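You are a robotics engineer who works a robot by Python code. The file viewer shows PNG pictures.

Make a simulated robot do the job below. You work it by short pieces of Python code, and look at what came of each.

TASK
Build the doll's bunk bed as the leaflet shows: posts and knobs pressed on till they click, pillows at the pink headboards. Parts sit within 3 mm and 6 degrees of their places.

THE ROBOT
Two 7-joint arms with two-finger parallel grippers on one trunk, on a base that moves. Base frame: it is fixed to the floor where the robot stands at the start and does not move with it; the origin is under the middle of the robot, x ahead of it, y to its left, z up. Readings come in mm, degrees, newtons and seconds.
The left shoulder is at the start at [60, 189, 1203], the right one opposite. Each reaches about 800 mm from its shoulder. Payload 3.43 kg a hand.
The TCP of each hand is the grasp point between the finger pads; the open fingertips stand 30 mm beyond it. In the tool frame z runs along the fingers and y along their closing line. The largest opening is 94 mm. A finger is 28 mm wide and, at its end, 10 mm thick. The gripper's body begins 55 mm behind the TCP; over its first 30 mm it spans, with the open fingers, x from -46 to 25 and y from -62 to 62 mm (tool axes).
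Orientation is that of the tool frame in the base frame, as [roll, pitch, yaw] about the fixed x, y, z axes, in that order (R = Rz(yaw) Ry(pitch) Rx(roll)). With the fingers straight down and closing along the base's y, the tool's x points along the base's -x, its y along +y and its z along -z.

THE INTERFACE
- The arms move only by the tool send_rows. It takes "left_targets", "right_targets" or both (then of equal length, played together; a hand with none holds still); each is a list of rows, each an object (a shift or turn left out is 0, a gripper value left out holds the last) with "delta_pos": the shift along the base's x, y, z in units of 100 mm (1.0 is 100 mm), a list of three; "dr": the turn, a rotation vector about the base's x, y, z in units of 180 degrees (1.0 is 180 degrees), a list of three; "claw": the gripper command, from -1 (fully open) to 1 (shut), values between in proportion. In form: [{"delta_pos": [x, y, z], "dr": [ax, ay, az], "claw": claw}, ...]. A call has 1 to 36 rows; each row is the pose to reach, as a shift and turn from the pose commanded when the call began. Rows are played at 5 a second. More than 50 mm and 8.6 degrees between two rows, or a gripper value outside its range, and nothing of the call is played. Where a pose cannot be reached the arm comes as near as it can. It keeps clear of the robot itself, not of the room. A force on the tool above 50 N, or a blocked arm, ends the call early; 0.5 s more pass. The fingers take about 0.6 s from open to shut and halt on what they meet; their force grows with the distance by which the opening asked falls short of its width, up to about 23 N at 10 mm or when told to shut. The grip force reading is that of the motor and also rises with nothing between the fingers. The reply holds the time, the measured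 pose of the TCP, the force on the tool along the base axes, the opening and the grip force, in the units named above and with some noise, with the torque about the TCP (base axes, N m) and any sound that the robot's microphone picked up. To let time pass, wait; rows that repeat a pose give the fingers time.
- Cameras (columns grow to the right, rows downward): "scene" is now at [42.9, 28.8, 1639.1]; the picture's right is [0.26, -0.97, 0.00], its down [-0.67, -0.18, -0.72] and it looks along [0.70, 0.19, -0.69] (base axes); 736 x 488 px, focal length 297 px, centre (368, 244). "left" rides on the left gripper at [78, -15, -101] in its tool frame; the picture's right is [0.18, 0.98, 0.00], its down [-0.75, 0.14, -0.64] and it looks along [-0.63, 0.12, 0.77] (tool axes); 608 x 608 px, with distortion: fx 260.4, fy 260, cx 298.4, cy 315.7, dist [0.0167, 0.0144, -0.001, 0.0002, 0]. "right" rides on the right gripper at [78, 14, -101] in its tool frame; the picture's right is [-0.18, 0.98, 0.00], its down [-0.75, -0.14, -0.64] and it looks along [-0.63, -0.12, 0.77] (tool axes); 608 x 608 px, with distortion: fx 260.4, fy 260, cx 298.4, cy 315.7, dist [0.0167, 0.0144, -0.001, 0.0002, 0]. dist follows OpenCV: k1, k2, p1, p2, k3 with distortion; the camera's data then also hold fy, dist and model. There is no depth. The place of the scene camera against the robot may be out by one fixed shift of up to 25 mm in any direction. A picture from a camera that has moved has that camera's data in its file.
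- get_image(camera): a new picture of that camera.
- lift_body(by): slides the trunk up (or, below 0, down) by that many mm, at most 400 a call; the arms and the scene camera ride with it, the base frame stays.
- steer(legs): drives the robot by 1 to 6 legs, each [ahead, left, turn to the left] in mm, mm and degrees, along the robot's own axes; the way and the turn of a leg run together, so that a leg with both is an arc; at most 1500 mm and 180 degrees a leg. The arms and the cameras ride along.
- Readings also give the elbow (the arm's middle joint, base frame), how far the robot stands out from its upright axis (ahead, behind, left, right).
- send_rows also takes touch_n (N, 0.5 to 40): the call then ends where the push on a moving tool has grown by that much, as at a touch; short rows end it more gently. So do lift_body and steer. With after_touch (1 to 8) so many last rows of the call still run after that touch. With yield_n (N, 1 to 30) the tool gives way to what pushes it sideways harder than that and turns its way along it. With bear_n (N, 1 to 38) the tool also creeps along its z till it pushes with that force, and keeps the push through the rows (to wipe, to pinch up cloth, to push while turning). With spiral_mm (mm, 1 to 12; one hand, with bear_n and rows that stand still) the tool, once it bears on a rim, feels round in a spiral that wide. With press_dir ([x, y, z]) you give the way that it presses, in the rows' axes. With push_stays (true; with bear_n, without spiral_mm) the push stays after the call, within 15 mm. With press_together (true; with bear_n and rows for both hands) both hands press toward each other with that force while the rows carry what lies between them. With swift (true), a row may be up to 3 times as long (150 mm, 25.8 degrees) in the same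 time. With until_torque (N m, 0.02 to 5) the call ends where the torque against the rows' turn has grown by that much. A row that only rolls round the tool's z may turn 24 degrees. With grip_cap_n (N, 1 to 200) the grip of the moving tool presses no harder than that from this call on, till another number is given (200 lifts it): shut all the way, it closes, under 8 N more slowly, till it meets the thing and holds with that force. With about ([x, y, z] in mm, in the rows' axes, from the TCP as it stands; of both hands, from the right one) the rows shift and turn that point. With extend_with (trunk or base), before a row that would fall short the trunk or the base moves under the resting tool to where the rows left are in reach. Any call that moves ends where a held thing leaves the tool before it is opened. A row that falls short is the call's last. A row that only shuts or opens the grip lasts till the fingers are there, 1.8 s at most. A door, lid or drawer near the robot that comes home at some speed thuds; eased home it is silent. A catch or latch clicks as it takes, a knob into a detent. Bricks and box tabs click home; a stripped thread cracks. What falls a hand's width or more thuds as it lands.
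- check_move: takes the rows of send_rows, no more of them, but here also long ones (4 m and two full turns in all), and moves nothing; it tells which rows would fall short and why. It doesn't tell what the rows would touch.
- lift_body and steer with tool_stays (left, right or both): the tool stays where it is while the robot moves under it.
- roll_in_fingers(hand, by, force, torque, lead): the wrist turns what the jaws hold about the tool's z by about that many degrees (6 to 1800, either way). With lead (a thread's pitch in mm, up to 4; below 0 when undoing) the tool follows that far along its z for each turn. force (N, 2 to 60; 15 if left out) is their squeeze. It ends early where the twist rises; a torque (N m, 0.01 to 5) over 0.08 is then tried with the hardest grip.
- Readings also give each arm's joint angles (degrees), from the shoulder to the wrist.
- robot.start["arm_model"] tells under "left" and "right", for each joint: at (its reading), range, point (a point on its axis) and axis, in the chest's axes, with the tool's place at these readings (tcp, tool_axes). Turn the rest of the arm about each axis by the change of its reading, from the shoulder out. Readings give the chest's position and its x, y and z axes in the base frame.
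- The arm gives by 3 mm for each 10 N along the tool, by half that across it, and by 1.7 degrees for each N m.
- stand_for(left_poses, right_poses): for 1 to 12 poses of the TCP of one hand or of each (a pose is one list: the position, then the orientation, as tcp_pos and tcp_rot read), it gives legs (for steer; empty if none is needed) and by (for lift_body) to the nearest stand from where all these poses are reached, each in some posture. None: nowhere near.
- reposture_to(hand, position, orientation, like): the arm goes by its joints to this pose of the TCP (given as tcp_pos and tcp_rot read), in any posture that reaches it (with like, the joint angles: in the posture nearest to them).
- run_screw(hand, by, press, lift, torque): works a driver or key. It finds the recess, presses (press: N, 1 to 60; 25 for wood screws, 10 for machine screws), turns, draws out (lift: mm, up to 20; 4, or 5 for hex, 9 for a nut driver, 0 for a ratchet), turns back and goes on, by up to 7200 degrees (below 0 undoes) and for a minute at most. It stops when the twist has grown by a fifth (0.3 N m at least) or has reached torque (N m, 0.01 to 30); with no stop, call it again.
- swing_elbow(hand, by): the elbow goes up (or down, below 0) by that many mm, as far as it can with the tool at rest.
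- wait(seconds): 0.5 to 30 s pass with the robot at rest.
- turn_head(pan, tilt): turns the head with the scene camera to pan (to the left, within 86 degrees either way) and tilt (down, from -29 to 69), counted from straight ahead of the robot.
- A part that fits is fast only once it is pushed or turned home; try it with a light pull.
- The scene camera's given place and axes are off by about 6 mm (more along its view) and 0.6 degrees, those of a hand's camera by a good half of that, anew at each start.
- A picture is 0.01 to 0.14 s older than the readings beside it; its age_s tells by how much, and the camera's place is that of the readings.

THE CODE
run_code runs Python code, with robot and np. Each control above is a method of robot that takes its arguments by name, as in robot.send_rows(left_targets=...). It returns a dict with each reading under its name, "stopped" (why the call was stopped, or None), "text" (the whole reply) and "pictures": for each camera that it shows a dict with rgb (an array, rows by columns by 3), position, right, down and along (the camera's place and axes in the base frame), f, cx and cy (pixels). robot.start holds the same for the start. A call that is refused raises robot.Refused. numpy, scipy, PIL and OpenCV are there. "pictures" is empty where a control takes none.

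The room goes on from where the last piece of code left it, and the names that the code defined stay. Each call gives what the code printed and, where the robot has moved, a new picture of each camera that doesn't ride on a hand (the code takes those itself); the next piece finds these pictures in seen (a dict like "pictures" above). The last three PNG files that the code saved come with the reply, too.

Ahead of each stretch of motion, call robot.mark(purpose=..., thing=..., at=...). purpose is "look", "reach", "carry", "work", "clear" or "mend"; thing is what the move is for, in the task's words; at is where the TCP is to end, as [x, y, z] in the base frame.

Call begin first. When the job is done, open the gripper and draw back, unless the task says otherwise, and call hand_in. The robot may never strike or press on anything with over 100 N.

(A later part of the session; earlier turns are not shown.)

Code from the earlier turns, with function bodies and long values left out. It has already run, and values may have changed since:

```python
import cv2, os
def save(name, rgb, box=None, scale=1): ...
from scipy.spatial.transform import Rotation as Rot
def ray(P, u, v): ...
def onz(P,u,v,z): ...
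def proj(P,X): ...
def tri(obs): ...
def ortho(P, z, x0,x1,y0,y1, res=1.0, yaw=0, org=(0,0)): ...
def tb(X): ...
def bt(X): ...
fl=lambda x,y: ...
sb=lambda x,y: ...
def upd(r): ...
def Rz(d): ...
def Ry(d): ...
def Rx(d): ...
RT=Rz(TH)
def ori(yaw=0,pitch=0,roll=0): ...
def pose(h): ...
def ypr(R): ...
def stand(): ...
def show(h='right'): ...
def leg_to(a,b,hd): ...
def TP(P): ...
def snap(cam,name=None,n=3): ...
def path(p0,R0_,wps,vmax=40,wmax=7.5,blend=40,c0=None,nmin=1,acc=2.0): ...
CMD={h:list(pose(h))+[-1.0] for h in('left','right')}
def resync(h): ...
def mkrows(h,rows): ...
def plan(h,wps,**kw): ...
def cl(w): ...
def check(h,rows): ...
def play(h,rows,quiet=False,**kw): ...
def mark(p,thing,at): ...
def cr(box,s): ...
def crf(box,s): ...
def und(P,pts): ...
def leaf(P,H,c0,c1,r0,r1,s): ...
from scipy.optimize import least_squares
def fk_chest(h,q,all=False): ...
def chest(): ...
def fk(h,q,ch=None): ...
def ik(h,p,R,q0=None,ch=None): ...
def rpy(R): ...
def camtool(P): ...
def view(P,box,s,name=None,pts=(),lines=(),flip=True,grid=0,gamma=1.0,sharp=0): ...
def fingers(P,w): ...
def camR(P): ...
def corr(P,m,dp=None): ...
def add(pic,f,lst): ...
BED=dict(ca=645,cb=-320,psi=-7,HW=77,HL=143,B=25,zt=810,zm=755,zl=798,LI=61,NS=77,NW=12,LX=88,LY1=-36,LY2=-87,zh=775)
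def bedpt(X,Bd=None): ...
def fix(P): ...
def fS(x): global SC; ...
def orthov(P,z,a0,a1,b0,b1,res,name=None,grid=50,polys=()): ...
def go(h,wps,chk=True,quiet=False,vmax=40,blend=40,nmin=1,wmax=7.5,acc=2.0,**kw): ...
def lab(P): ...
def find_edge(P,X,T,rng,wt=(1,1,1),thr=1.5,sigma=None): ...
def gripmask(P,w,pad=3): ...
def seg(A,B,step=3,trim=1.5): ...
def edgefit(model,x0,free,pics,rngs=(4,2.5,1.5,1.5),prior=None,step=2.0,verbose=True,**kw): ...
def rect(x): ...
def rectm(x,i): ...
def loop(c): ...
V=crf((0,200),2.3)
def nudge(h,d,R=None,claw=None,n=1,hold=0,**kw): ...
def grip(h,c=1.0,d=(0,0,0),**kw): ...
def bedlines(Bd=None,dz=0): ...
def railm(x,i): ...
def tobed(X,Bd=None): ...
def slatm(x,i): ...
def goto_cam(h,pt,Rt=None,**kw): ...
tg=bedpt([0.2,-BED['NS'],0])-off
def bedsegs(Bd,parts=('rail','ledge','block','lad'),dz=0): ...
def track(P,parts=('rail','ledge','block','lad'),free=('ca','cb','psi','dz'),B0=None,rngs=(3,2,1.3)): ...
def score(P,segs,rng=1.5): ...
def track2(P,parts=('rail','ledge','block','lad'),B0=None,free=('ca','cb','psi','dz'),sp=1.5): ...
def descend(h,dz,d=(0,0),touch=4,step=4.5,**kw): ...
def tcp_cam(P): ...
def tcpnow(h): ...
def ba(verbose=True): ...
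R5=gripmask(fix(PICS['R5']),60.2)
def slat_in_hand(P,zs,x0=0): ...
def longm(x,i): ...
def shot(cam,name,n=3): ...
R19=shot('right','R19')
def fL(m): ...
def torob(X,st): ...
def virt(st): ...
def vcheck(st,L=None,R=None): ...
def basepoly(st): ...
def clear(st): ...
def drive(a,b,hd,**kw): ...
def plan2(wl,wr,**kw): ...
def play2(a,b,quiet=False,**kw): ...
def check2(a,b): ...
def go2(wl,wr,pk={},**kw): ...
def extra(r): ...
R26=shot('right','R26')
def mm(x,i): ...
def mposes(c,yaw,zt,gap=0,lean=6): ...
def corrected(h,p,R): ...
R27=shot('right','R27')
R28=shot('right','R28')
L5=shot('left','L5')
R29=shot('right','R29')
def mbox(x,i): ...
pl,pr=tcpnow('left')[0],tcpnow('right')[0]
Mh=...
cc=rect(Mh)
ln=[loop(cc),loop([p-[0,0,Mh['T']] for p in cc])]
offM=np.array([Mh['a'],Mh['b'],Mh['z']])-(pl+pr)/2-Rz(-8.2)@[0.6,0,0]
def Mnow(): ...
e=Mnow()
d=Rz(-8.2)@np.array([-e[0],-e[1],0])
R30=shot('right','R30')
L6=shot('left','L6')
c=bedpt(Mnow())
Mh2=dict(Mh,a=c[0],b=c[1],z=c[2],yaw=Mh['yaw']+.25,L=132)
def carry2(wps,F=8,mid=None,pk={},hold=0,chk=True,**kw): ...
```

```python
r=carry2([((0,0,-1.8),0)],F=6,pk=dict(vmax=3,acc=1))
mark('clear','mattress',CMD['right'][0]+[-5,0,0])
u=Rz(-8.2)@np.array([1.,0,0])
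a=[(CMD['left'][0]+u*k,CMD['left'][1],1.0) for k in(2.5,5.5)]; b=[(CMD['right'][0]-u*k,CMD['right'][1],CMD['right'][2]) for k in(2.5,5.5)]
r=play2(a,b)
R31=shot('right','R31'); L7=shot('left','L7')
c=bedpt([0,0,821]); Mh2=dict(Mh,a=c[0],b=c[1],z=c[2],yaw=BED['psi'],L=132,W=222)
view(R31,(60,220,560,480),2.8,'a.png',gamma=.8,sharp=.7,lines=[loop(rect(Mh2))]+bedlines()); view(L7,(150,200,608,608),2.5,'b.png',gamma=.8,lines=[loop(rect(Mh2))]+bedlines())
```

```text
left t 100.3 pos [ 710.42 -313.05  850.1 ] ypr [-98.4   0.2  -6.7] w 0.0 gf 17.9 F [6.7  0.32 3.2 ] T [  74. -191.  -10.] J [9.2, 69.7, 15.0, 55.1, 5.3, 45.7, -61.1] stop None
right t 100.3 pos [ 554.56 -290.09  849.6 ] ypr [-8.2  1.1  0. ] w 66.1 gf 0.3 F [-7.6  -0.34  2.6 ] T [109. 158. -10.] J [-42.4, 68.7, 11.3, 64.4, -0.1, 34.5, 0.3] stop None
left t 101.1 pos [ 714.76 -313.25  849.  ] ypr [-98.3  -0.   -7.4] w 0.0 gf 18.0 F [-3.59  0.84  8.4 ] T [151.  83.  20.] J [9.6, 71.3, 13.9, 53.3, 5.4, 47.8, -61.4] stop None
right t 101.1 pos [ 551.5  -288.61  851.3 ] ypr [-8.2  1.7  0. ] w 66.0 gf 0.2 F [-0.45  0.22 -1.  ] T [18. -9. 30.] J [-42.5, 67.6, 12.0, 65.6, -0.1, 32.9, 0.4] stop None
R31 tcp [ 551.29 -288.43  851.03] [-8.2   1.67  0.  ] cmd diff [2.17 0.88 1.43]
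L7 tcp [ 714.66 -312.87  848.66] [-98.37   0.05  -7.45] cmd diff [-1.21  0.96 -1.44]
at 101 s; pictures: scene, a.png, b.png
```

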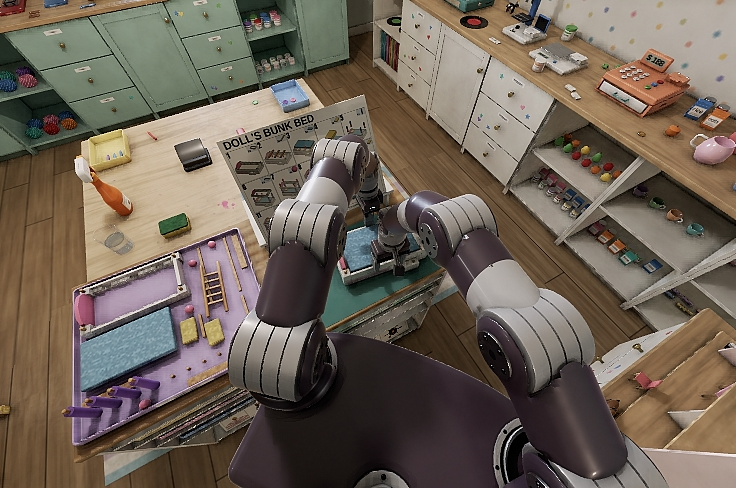

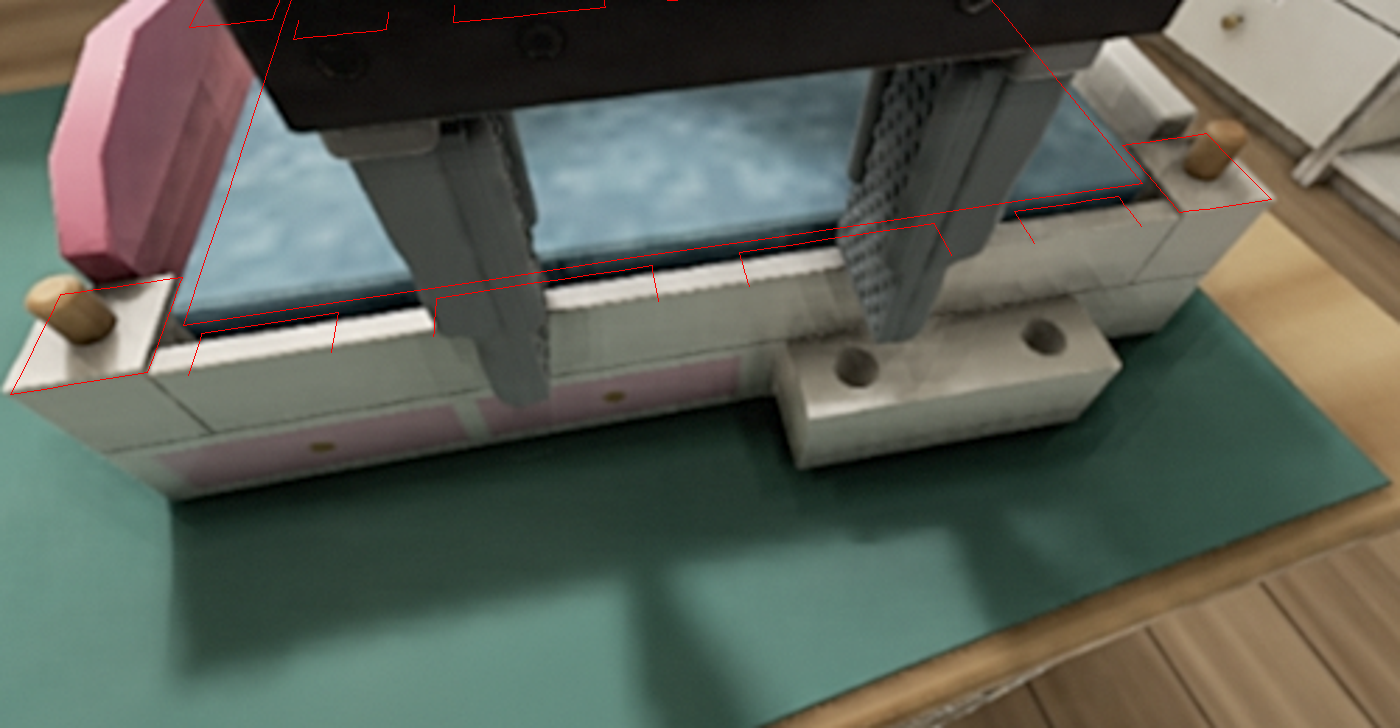

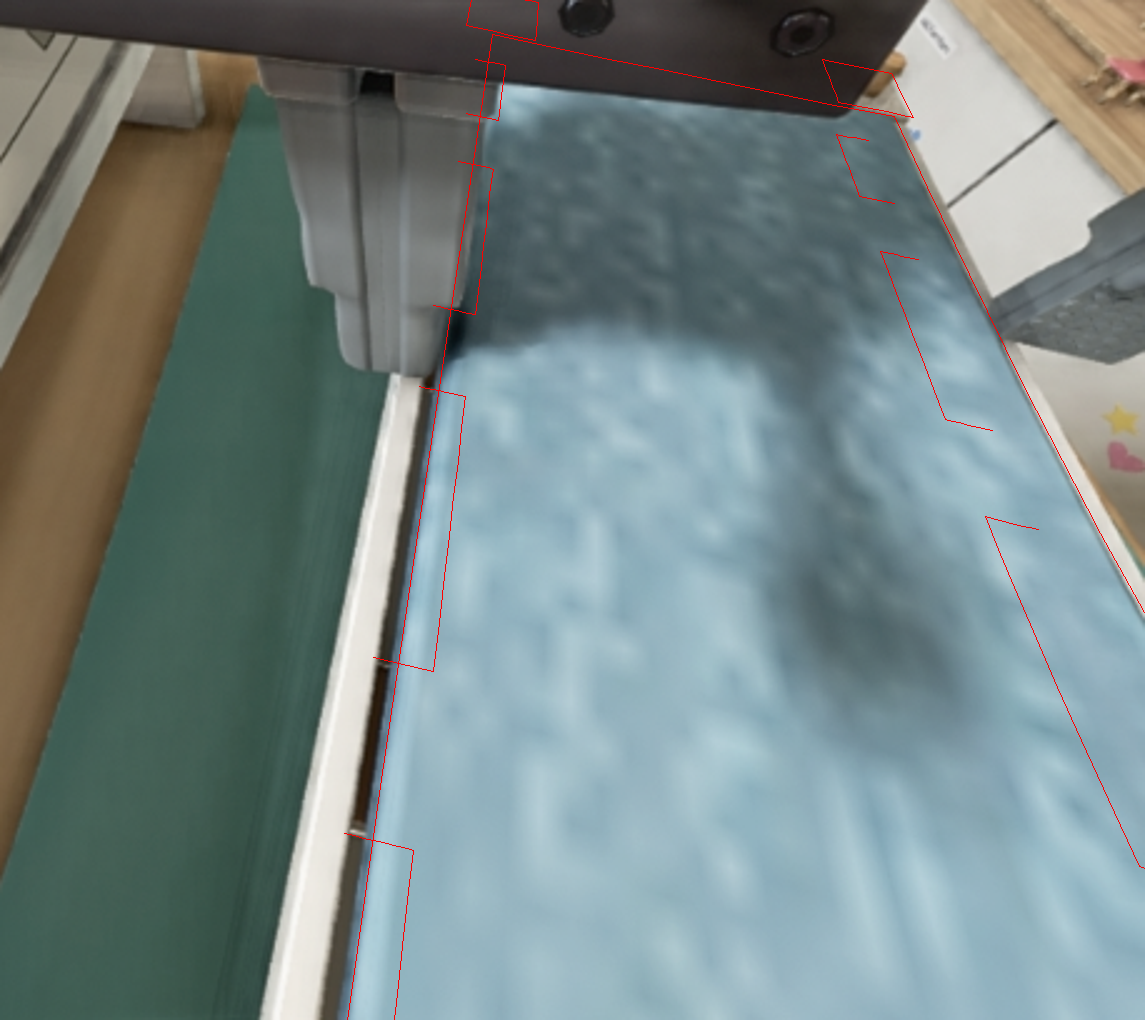

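```python
pl,pr=CMD['left'][0],CMD['right'][0]
g=np.array([665,292,850.])
mark('reach','pillow',[665,292,799])
wl=[(pl+[0,0,70],None),([690,-130,935],ori(-95)),([668,230,900],ori(-91),cl(88)),(g,None)]
wr=[(pr+[-5,0,70],None),([270,-470,990],ori(-50),cl(66))]
r=go2(wl,wr,pk=dict(vmax=45,blend=30))
L8=shot('left','L8')
view(L8,(0,200,608,608),2.3,'a.png',gamma=.8)
```

```text
left t 105.6 pos [662.66 293.79 844.8 ] ypr [-90.9  -0.1  -0.6] w 87.6 gf 0.1 F [0.35 0.27 0.6 ] T [18. 14. 20.] J [91.2, 51.7, 29.8, 77.6, -1.2, 21.2, -130.6] stop None
right t 105.6 pos [ 269.57 -471.55  988.6 ] ypr [-50.1   0.8   0.2] w 66.0 gf 0.1 F [ 0.14 -0.18  0.4 ] T [18. -9. 10.] J [-0.4, 21.9, 25.2, 112.3, 0.9, 19.9, -0.8] stop None
L8 tcp [662.81 294.3  844.43] [-90.92  -0.14  -0.6 ] cmd diff [-2.19  2.3  -5.57]
at 106 s; pictures: scene, a.png
```

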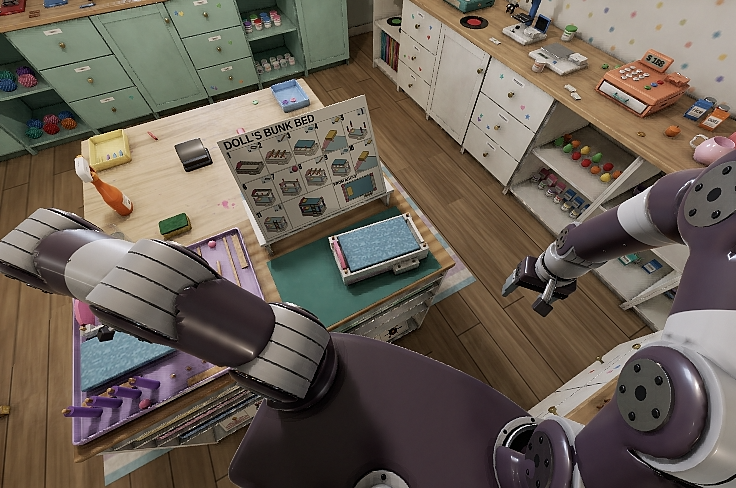

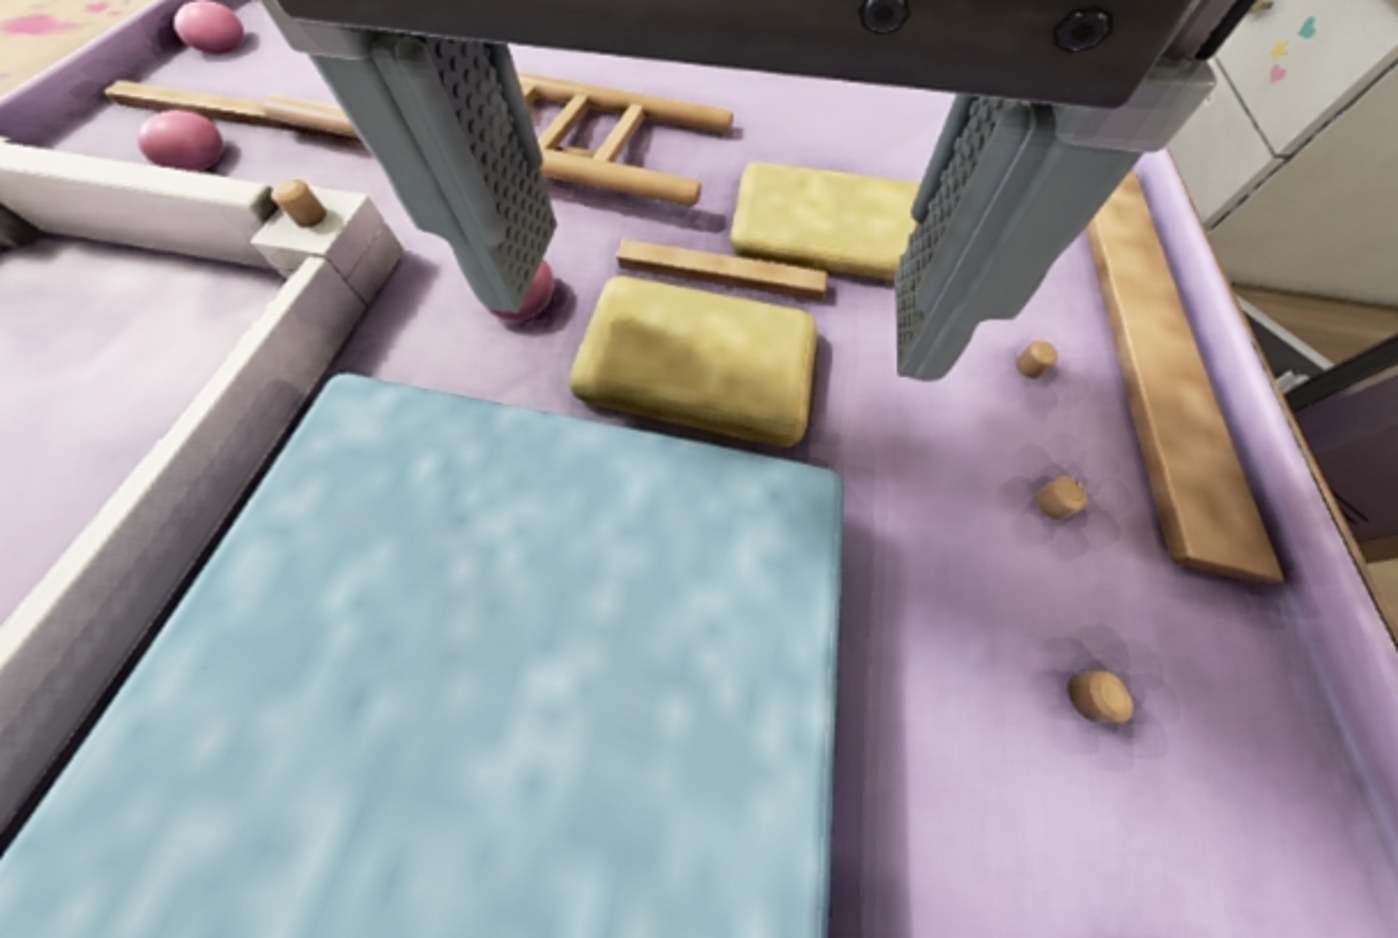

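```python
def fib(n):
    i=np.arange(n)+.5; z=1-2*i/n; r=np.sqrt(1-z*z); ph=i*2.399963; return np.stack([r*np.cos(ph),r*np.sin(ph),z],1)
SPH=fib(600)
def rbox(x):
    r=x['r']; h=np.array([x['L']/2-r,x['W']/2-r,x['T']/2-r])
    P=SPH*r+np.sign(SPH)*h; Rr=x.get('R0',np.eye(3))@Rz(x['yaw'])
    return P@Rr.T+[x['a'],x['b'],x['z']]
def silfit(shape,x0,free,pics,rngs=(5,3,2,1.5,1.5),prior=None,verbose=True,keep=None,**kw):
    x=dict(x0)
    for rng in rngs:
        ob=[]; X=shape(x)
        for ip,P in enumerate(pics):
            uv=proj(P,X); h=cv2.convexHull(uv.astype(np.float32),returnPoints=False).ravel(); h2=np.roll(h,-1)
            ln=np.linalg.norm(uv[h2]-uv[h],axis=1); cs=np.concatenate([[0],np.cumsum(ln)]); s=np.arange(0.5,cs[-1],max(1.5,cs[-1]/200))
            k=np.searchsorted(cs,s)-1; t=((s-cs[k])/np.maximum(ln[k],1e-6))[:,None]; i,j=h[k],h2[k]
            Xs=X[i]*(1-t)+X[j]*t; T=X[j]-X[i]; T/=np.linalg.norm(T,axis=1,keepdims=True)
            q,n,ok=find_edge(P,Xs,T,rng,**kw)
            if keep: ok&=keep(ip,Xs,x)
            ob.append((i[ok],j[ok],t[ok],q[ok],n[ok]))
        def f(v):
            xx=dict(x); xx.update(zip(free,v)); X=shape(xx); r=[]
            for P,(i,j,t,q,n) in zip(pics,ob):
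                if len(i): r.append(((np.atleast_2d(proj(P,X[i]*(1-t)+X[j]*t))-q)*n).sum(1))
            if prior: r.append([(xx[k]-x0[k])/sg*.4 for k,sg in prior.items()])
            return np.concatenate(r)
        s=least_squares(f,[x[k] for k in free],loss='cauchy',f_scale=0.5); x.update(zip(free,map(float,s.x)))
    if verbose: print({k:round(x[k],2) for k in free},'n',len(s.fun),'med',round(float(np.median(np.abs(s.fun))),2))
    return x
def sil(P,X):
    uv=proj(P,X); h=cv2.convexHull(uv.astype(np.float32),returnPoints=False).ravel(); return loop(X[h])
YW=dict(wt=(0.15,0.5,1.5))
P1=silfit(rbox,dict(a=628,b=230,z=772,yaw=-1,L=70,W=43,T=12,r=4),['a','b','z','yaw','L','W','T','r'],[R5,R19,L8,R26],**YW)
P2=silfit(rbox,dict(P1,a=665,b=292),['a','b','z','yaw'],[R5,L8],**YW)
P2l=silfit(rbox,P2,['a','b','yaw'],[L8],**YW)
view(L8,(220,250,420,410),6,'a.png',gamma=.8,lines=[sil(L8,rbox(P1)),sil(L8,rbox(P2l))])
view(R5,(50,310,230,460),6,'b.png',gamma=.8,lines=[sil(R5,rbox(P1)),sil(R5,rbox(P2))])
```

```text
{'a': 628.66, 'b': 230.39, 'z': 771.0, 'yaw': -0.5, 'L': 70.64, 'W': 41.8, 'T': 13.72, 'r': 6.38} n 590 med 0.25
{'a': 666.79, 'b': 291.29, 'z': 772.23, 'yaw': -2.91} n 360 med 0.25
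{'a': 667.62, 'b': 291.27, 'yaw': -3.0} n 196 med 0.25
at 106 s; pictures: a.png, b.png
```

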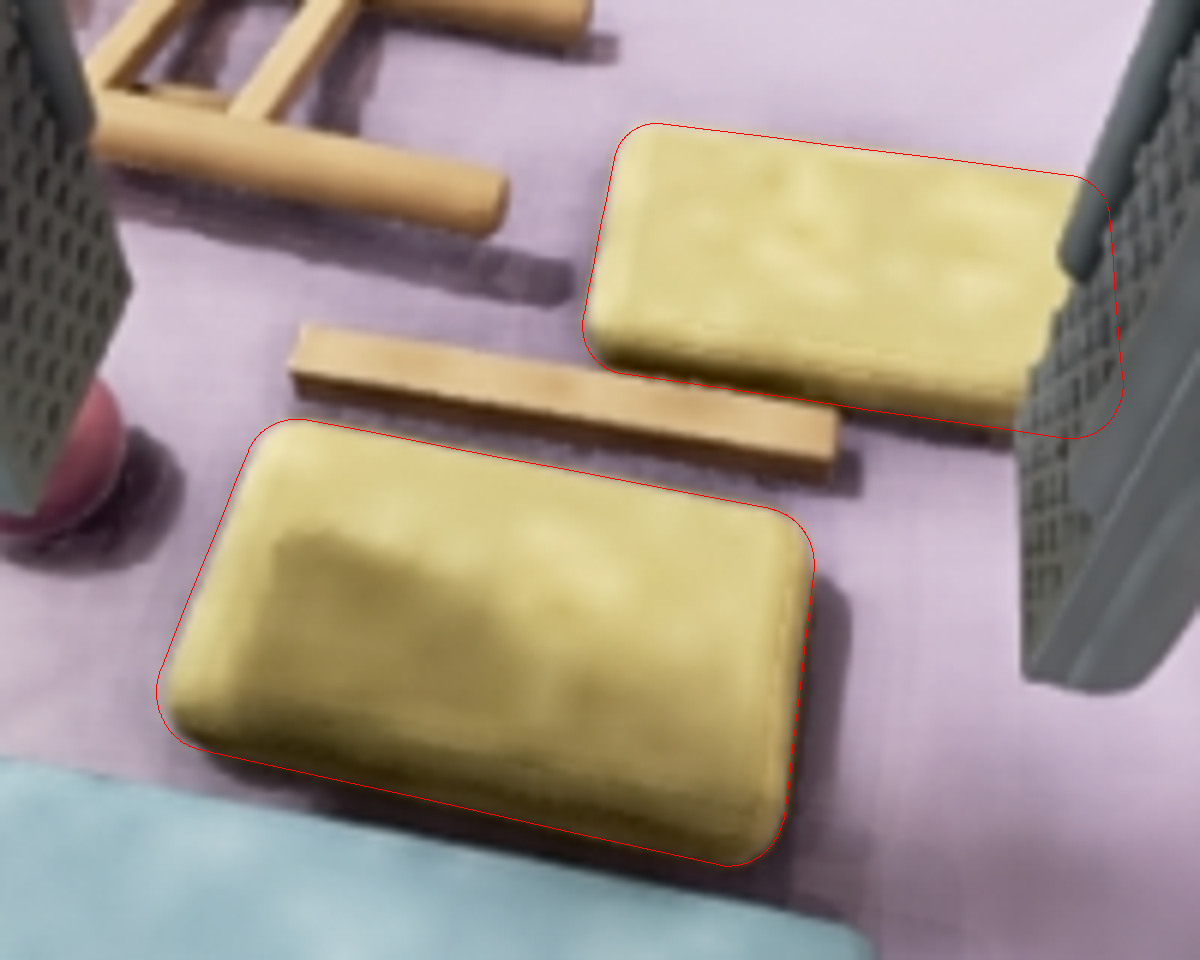

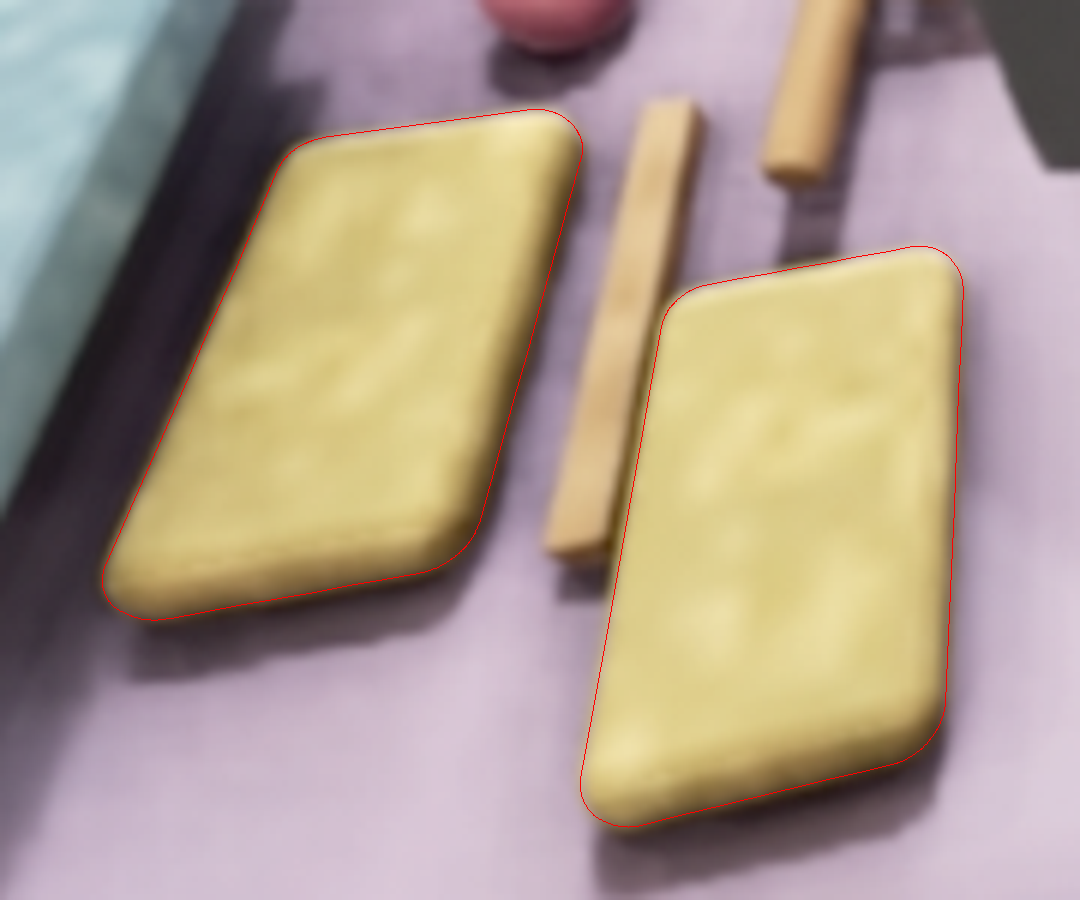

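```python
def sph(x): return SPH*x['r']+[x['a'],x['b'],x['z']]
PK=dict(wt=(0.4,1.5,0.7))
up_=lambda ip,X,x: X[:,2]>x['z']-0.55*x['r']
K2=silfit(sph,dict(a=731,b=280,z=776,r=11.5),['a','b','z','r'],[R5,R19],keep=up_,**PK)
K1=silfit(sph,dict(a=537,b=429,z=776,r=11.5),['a','b','z','r'],[R26,R27,R28],keep=up_,**PK)
print(onz(L8,*V(180,140),776),onz(L8,*V(209,26),776))
c=onz(L8,*V(180,140),K2['z']); K3=silfit(sph,dict(K2,a=c[0],b=c[1]),['a','b'],[L8],keep=up_,**PK)
c=onz(L8,*V(209,26),K2['z']); K4=silfit(sph,dict(K2,a=c[0],b=c[1]),['a','b'],[L8],keep=up_,**PK)
ims=[]
for P,K in[(R5,K2),(R19,K2),(R26,K1),(R28,K1),(L8,K3),(L8,K4)]:
    u,v=607-proj(P,[K['a'],K['b'],K['z']]); ims.append(np.array(view(P,(int(u)-28,int(v)-28,int(u)+28,int(v)+28),8,lines=[sil(P,sph(K))],gamma=.8)))
save('a.png',np.vstack([np.hstack(ims[:3]),np.hstack(ims[3:])]))
```

```text
{'a': 2717.75, 'b': 1606.63, 'z': -1426.81, 'r': 129.99} n 38 med 0.13
{'a': 537.74, 'b': 431.38, 'z': 769.24, 'r': 12.08} n 75 med 0.37
[878.62 236.82 776.  ] [919.27 166.71 776.  ]
{'a': 3989.91, 'b': -1627.48} n 32 med 0.27
Traceback (most recent call last):
  File "code79", line 9, in <module>
    c=onz(L8,*V(209,26),K2['z']); K4=silfit(sph,dict(K2,a=c[0],b=c[1]),['a','b'],[L8],keep=up_,**PK)
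                                     ~~~~~~^^^^^^^^^^^^^^^^^^^^^^^^^^^^^^^^^^^^^^^^^^^^^^^^^^^^^^^^^
  File "code78", line 27, in silfit
    s=least_squares(f,[x[k] for k in free],loss='cauchy',f_scale=0.5); x.update(zip(free,map(float,s.x)))
  File "code78", line 26, in f
    return np.concatenate(r)
           ~~~~~~~~~~~~~~^^^
ValueError: need at least one array to concatenate
at 106 s; pictures: none, as the robot has not moved
```

```python
print(onz(R5,*V(328,245),776),onz(R19,*crf((0,200),2.2)(192,102),776),onz(L8,*V(520,288),776))
c=onz(R5,*V(328,245),776)
K2=silfit(sph,dict(a=c[0],b=c[1],z=776,r=11.5),['a','b','z','r'],[R5,R19],prior=dict(z=2,r=1),**PK)
K1=silfit(sph,dict(a=536,b=431,z=776,r=11.5),['a','b','z','r'],[R26,R27,R28],prior=dict(z=2,r=1),**PK)
K3=silfit(sph,dict(K2,a=878.6,b=236.8),['a','b'],[L8],**PK)
K4=silfit(sph,dict(K2,a=919.3,b=166.7),['a','b'],[L8],**PK)
def tile(lst,half=28,s=8,name='a.png',cols=3):
    ims=[]
    for P,c,ln in lst:
        u,v=607-proj(P,c); ims.append(np.array(view(P,(int(u)-half,int(v)-half,int(u)+half,int(v)+half),s,lines=ln,gamma=.8)))
    while len(ims)%cols: ims.append(ims[0]*0)
    save(name,np.vstack([np.hstack(ims[i:i+cols]) for i in range(0,len(ims),cols)]))
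xyz=lambda K:np.array([K['a'],K['b'],K['z']])
tile([(P,xyz(K),[sil(P,sph(K))]) for P,K in[(R5,K2),(R19,K2),(R26,K1),(R28,K1),(L8,K3),(L8,K4)]])
```

```text
[727.12 275.87 776.  ] [726.89 275.15 776.  ] [726.76 279.76 776.  ]
{'a': 727.82, 'b': 275.85, 'z': 775.98, 'r': 11.41} n 45 med 0.14
{'a': 534.13, 'b': 433.02, 'z': 791.43, 'r': 10.51} n 81 med 0.4
{'a': 878.15, 'b': 236.87} n 64 med 0.22
Traceback (most recent call last):
  File "code80", line 7, in <module>
    K4=silfit(sph,dict(K2,a=919.3,b=166.7),['a','b'],[L8],**PK)
  File "code78", line 27, in silfit
    s=least_squares(f,[x[k] for k in free],loss='cauchy',f_scale=0.5); x.update(zip(free,map(float,s.x)))
  File "code78", line 26, in f
    return np.concatenate(r)
           ~~~~~~~~~~~~~~^^^
ValueError: need at least one array to concatenate
at 106 s; pictures: none, as the robot has not moved
```

```python
g=np.array([666.0,294,799.5]); Rg=ori(-93)
p,R=corrected('left',g+[0,0,17],Rg)
r=go('left',[(p,R,cl(77))],vmax=14); print(tcpnow('left')[0]-g)
p,R=corrected('left',g,Rg)
r=go('left',[(p,R)],vmax=5,acc=1,touch_n=4); print(tcpnow('left')[0]-g)
r=grip('left',1.0,grip_cap_n=12)
L9=shot('left','L9')
Ph=silfit(rbox,dict(P2l,a=666),['a','b','yaw'],[L9],**YW)
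view(L9,(170,220,470,440),4,'a.png',gamma=.8,lines=[sil(L9,rbox(Ph))])
```

```text
left t 107.8 pos [664.65 292.17 817.7 ] ypr [-92.8  -0.   -0.2] w 76.8 gf 0.1 F [ 0.63 -0.3   0.1 ] T [ -9.   4. -10.] J [91.0, 56.4, 29.8, 74.2, -0.1, 19.6, -133.2] stop None
[-1.24 -1.34 18.22]
left t 109.3 pos [666.72 294.39 799.3 ] ypr [-93.2  -0.1   0.3] w 76.8 gf 0.0 F [0.62 0.14 1.2 ] T [-13.  -5.   0.] J [91.1, 60.0, 29.5, 71.4, 0.6, 18.7, -134.4] stop None
[ 0.9   0.65 -0.6 ]
left t 110.4 pos [666.54 294.26 799.1 ] ypr [-93.2  -0.    0.2] w 69.2 gf 11.2 F [-0.31 -0.18 -0.3 ] T [-5. 13.  0.] J [91.1, 60.1, 29.5, 71.4, 0.4, 18.8, -134.2] stop None
L9 tcp [666.86 294.64 798.76] [-93.23  -0.05   0.14] cmd diff [-2.57  1.6  -5.09]
{'a': 666.66, 'b': 291.14, 'yaw': -2.57} n 129 med 0.37
at 110 s; pictures: scene, a.png
```

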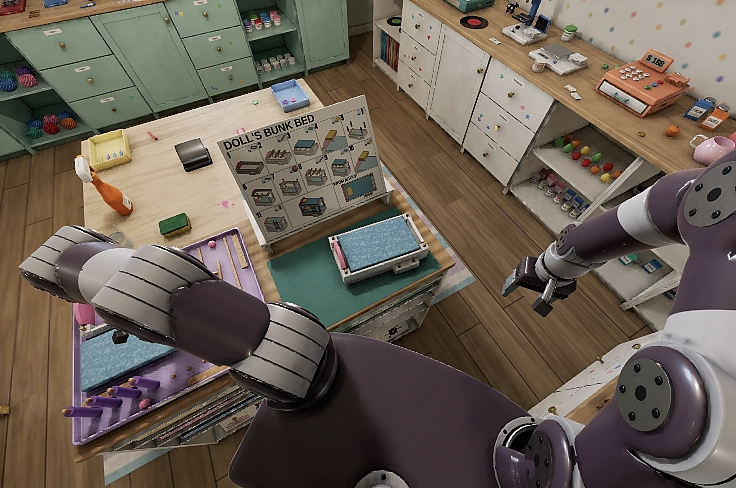

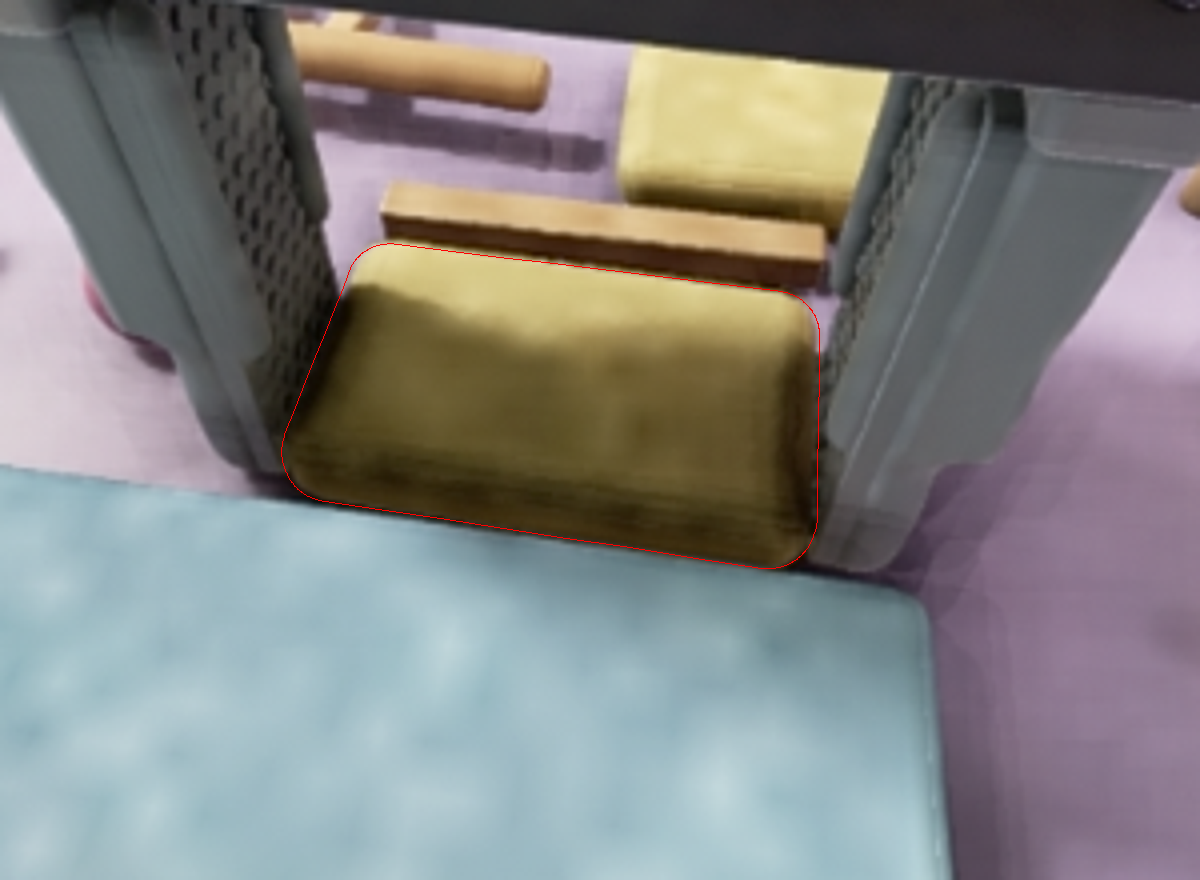

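```python
resync('left')
p,R=L9['tcpc']; tP=R.T@(xyz(Ph)-p); dyP=0.0; print(tP)
def tcp_for(c,R,t): return np.array(c)-R@t
Rp=ori(BED['psi']-90); tg=tcp_for(bedpt([0,85,837]),Rp,tP)
mark('carry','pillow',tg-[0,0,9])
r=go('left',[(p+[0,-5,75],None),([655,-60,925],ori(-96)),(tg+[0,5,55],Rp),(tg,None)],blend=25,vmax=45)
L10=shot('left','L10')
view(L10,(0,200,608,608),2.3,'a.png',gamma=.8,lines=bedlines())
```

```text
Traceback (most recent call last):
  File "code82", line 3, in <module>
    p,R=L9['tcpc']; tP=R.T@(xyz(Ph)-p); dyP=0.0; print(tP)
                            ^^^
NameError: name 'xyz' is not defined
at 110 s; pictures: none, as the robot has not moved
```

```python
xyz=lambda K:np.array([K['a'],K['b'],K['z']])
def tile(lst,half=28,s=8,name='a.png',cols=3):
    ims=[]
    for P,c,ln in lst:
        u,v=607-proj(P,c); ims.append(np.array(view(P,(int(u)-half,int(v)-half,int(u)+half,int(v)+half),s,lines=ln,gamma=.8)))
    while len(ims)%cols: ims.append(ims[0]*0)
    save(name,np.vstack([np.hstack(ims[i:i+cols]) for i in range(0,len(ims),cols)]))
p,R=L9['tcpc']; tP=R.T@(xyz(Ph)-p); print(tP)
def tcp_for(c,R,t): return np.array(c)-R@t
Rp=ori(BED['psi']-90); tg=tcp_for(bedpt([0,85,837]),Rp,tP)
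mark('carry','pillow',tg-[0,0,9])
r=go('left',[(p+[0,-5,75],None),([655,-60,925],ori(-96)),(tg+[0,5,55],Rp),(tg,None)],blend=25,vmax=45)
L10=shot('left','L10')
view(L10,(0,200,608,608),2.3,'a.png',gamma=.8,lines=bedlines())
```

```text
[-3.53 -0.07 26.52]
left t 114.8 pos [ 651.29 -215.01  863.1 ] ypr [-98.3  -0.2  -0.1] w 69.2 gf 11.2 F [-0.5  0.8 -0.7] T [ -4.  -9. -10.] J [12.5, 43.4, 34.4, 85.5, -0.4, 16.8, -60.0] stop None
L10 tcp [ 652.03 -214.3   863.34] [-98.24  -0.19  -0.12] cmd diff [ 5.45  0.99 -0.18]
at 115 s; pictures: scene, a.png
```

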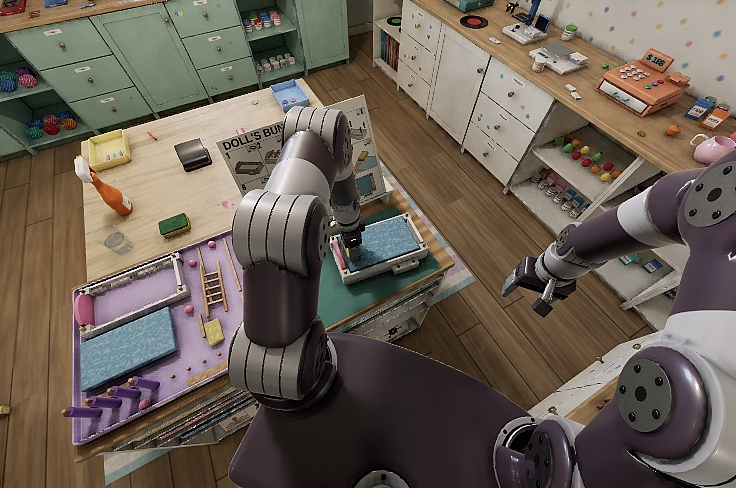

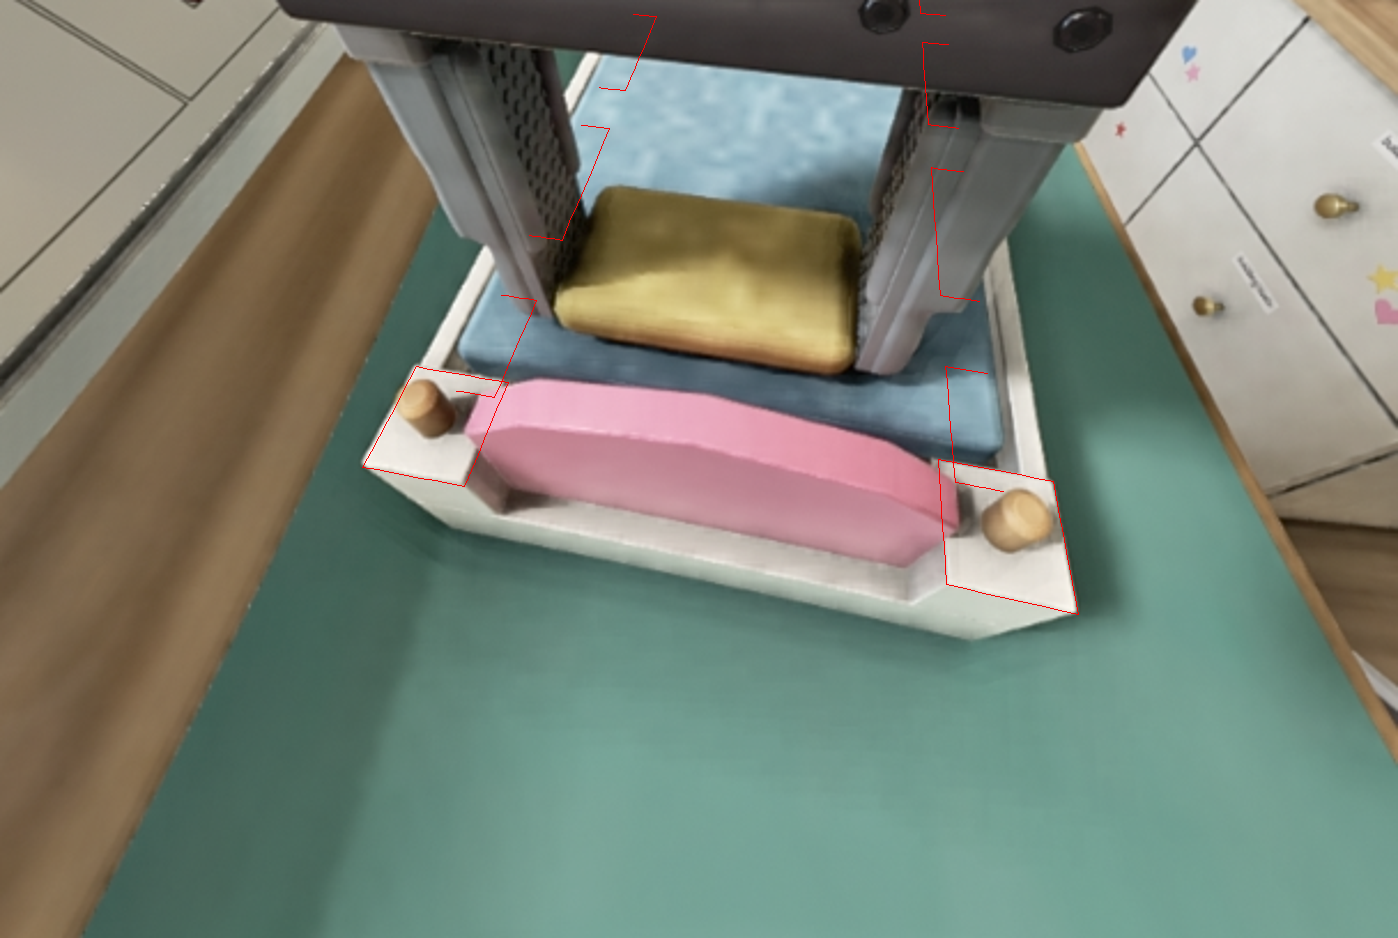

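```python
def headsegs(Bd,dz=0,sy=1):
    S=[]; zt=Bd['zt']
    for sx in(1,-1):
        c=[(sx*x,sy*y,zt+dz) for x,y in[(75,116),(75,140),(51,140),(51,133)]]
        S+=[(c[0],c[1]),(c[1],c[2]),(c[2],c[3]),(c[0],(sx*58,sy*116,zt+dz))]
    return [(bedpt(a,Bd),bedpt(b,Bd)) for a,b in S]
xb=edgefit(lambda x,i:headsegs(x,x['dz']),dict(BED,dz=0.),['ca','cb','psi','dz'],[L10],rngs=(2.5,1.5,1.2),step=1)
p,R=L10['tcpc']; c=p+R@tP
Ph2=silfit(rbox,dict(Ph,a=c[0],b=c[1],z=c[2],yaw=-8.2),['a','b','yaw','z'],[L10],prior=dict(z=.5),**YW)
e=tobed(xyz(Ph2)-[0,0,xb['dz']],xb); print('pillow in bed',e,Ph2['yaw']-xb['psi'], 'pred',tobed(c,xb))
c=bedpt([0,0,814+xb['dz']],xb); Mm=dict(a=c[0],b=c[1],z=c[2],yaw=xb['psi'],L=132,W=224,T=14,r=3)
view(L10,(150,220,480,480),4.3,'a.png',gamma=.8,lines=[sil(L10,rbox(Ph2)),sil(L10,rbox(Mm))]+[list(s) for s in headsegs(xb,xb['dz'])])
```

```text
{'ca': 634.1, 'cb': -303.12, 'psi': -8.28, 'dz': 0.79} n 136 med 0.21
{'a': 650.62, 'b': -217.41, 'yaw': -8.07, 'z': 837.0} n 130 med 0.13
pillow in bed [  4.01  87.2  836.21] 0.21038786869491588 pred [  4.84  87.03 836.81]
at 115 s; pictures: a.png
```

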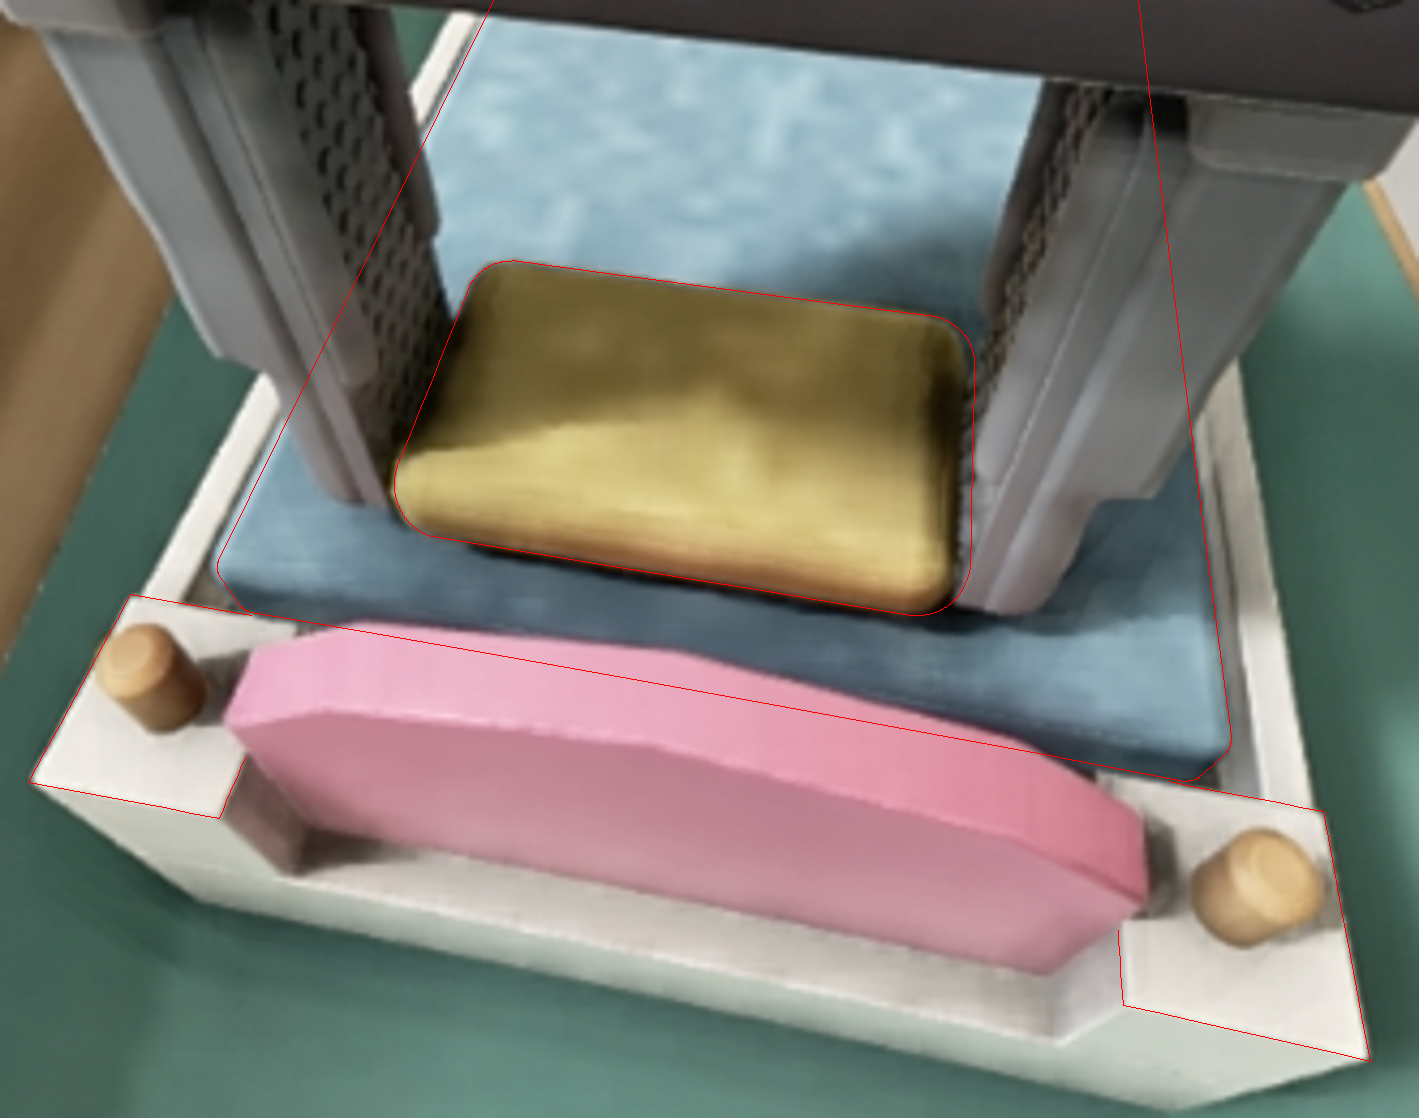

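```python
p,R=L10['tcpc']; want=p+Rz(-8.25)@np.array([-4.2,-2.2,0]); want[2]=p[2]-8.2
pc,Rc=corrected('left',want+[0,0,3],Rz(-.15)@R)
r=go('left',[(pc,Rc)],vmax=5,acc=1); e=tcpnow('left')[0]-want; print(e)
r=descend('left',e[2]+1.2,-e[:2],touch=3,step=2.2); print(tcpnow('left')[0]-want)
```

```text
left t 115.6 pos [ 644.57 -217.66  860.1 ] ypr [-98.2  -0.2   0. ] w 69.2 gf 10.4 F [0.  0.  0.3] T [-22. -23.  10.] J [11.5, 43.7, 34.8, 85.5, -0.5, 16.1, -58.8] stop None
[-2.45 -1.24  4.91]
left t 116.6 pos [ 646.   -217.46  857.3 ] ypr [-98.3  -0.1   0. ] w 69.2 gf 11.2 F [ 0.14 -0.62  0.9 ] T [-40. -14.   0.] J [11.7, 43.9, 34.8, 85.4, -0.4, 15.9, -59.1] stop stopped in row 3 (left hand): the force on the tool changed by as much as was asked; the commanded pose now lies on the row's line, as far along as the tool got
  >> stopped in row 3 (left hand): the force on the tool changed by as much as was asked; the commanded pose now lies on the row's line, as far along as the tool got
[-1.32 -1.26  2.55]
at 117 s; pictures: scene
```

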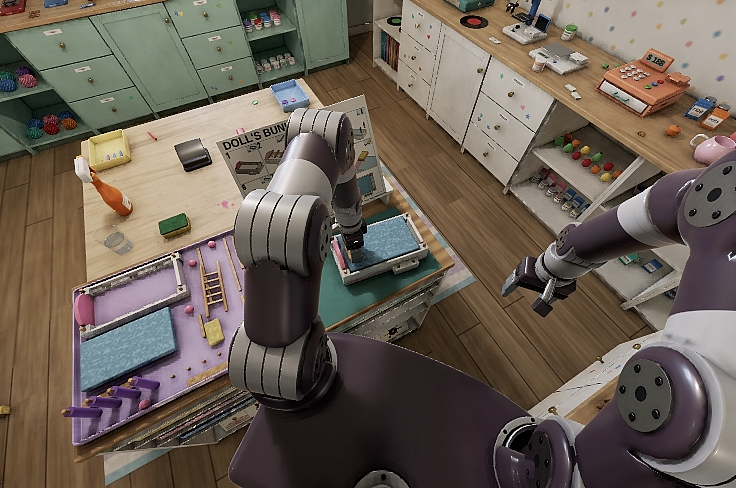

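```python
def pillow_err(P,c,B0=None,dz=0.):
    xb=edgefit(lambda x,i:headsegs(x,x['dz']),dict(B0 or BED,dz=dz),['ca','cb','psi','dz'],[P],rngs=(3,2,1.5,1.2),step=1)
    Q=silfit(rbox,dict(Ph,a=c[0],b=c[1],z=c[2],yaw=xb['psi']),['a','b','yaw','z'],[P],prior=dict(z=.5),**YW)
    e=tobed(xyz(Q)-[0,0,xb['dz']],xb); print('pillow in bed',e,Q['yaw']-xb['psi']); return e,Q,xb
L11=shot('left','L11'); p,R=L11['tcpc']; e,Q,xb=pillow_err(L11,p+R@tP)
```

```text
L11 tcp [ 646.24 -217.14  857.7 ] [-98.27  -0.14  -0.04] cmd diff [0.24 0.32 0.4 ]
{'ca': 633.75, 'cb': -303.4, 'psi': -8.29, 'dz': 0.32} n 129 med 0.18
{'a': 644.93, 'b': -220.62, 'yaw': -8.0, 'z': 831.08} n 131 med 0.13
pillow in bed [ -0.87  83.53 830.76] 0.28868468790998403
at 117 s; pictures: none, as the robot has not moved
```

```python
r=nudge('left',Rz(-8.25)@np.array([0.7,1.3,0.3]))
mark('clear','pillow',CMD['left'][0]+[0,0,60])
r=grip('left',cl(82))
L12=shot('left','L12'); e,Q,xb=pillow_err(L12,bedpt([0,85,830.5]))
view(L12,(150,220,480,480),3.5,'a.png',gamma=.8,lines=[sil(L12,rbox(Q))]+[list(s) for s in headsegs(xb,xb['dz'])])
```

```text
left t 117.0 pos [ 647.81 -215.55  858.1 ] ypr [-98.3  -0.1  -0.1] w 69.2 gf 10.9 F [-0.89 -0.01  0.8 ] T [-53. -19. -30.] J [12.0, 43.8, 34.9, 85.5, -0.3, 15.9, -59.5] stop None
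left t 117.6 pos [ 647.85 -215.46  858.2 ] ypr [-98.3  -0.2  -0.1] w 82.5 gf 0.0 F [-0.28  0.58  0.2 ] T [-0. 22.  0.] J [11.9, 43.8, 34.8, 85.4, -0.4, 16.0, -59.4] stop None
L12 tcp [ 647.78 -215.27  858.19] [-98.27  -0.24  -0.11] cmd diff [0.9  1.   0.59]
{'ca': 634.53, 'cb': -303.16, 'psi': -8.33, 'dz': 0.71} n 131 med 0.17
{'a': 647.48, 'b': -219.37, 'yaw': -8.26, 'z': 830.42} n 194 med 0.32
pillow in bed [  0.67  84.78 829.71] 0.07361804351946866
at 118 s; pictures: scene, a.png
```

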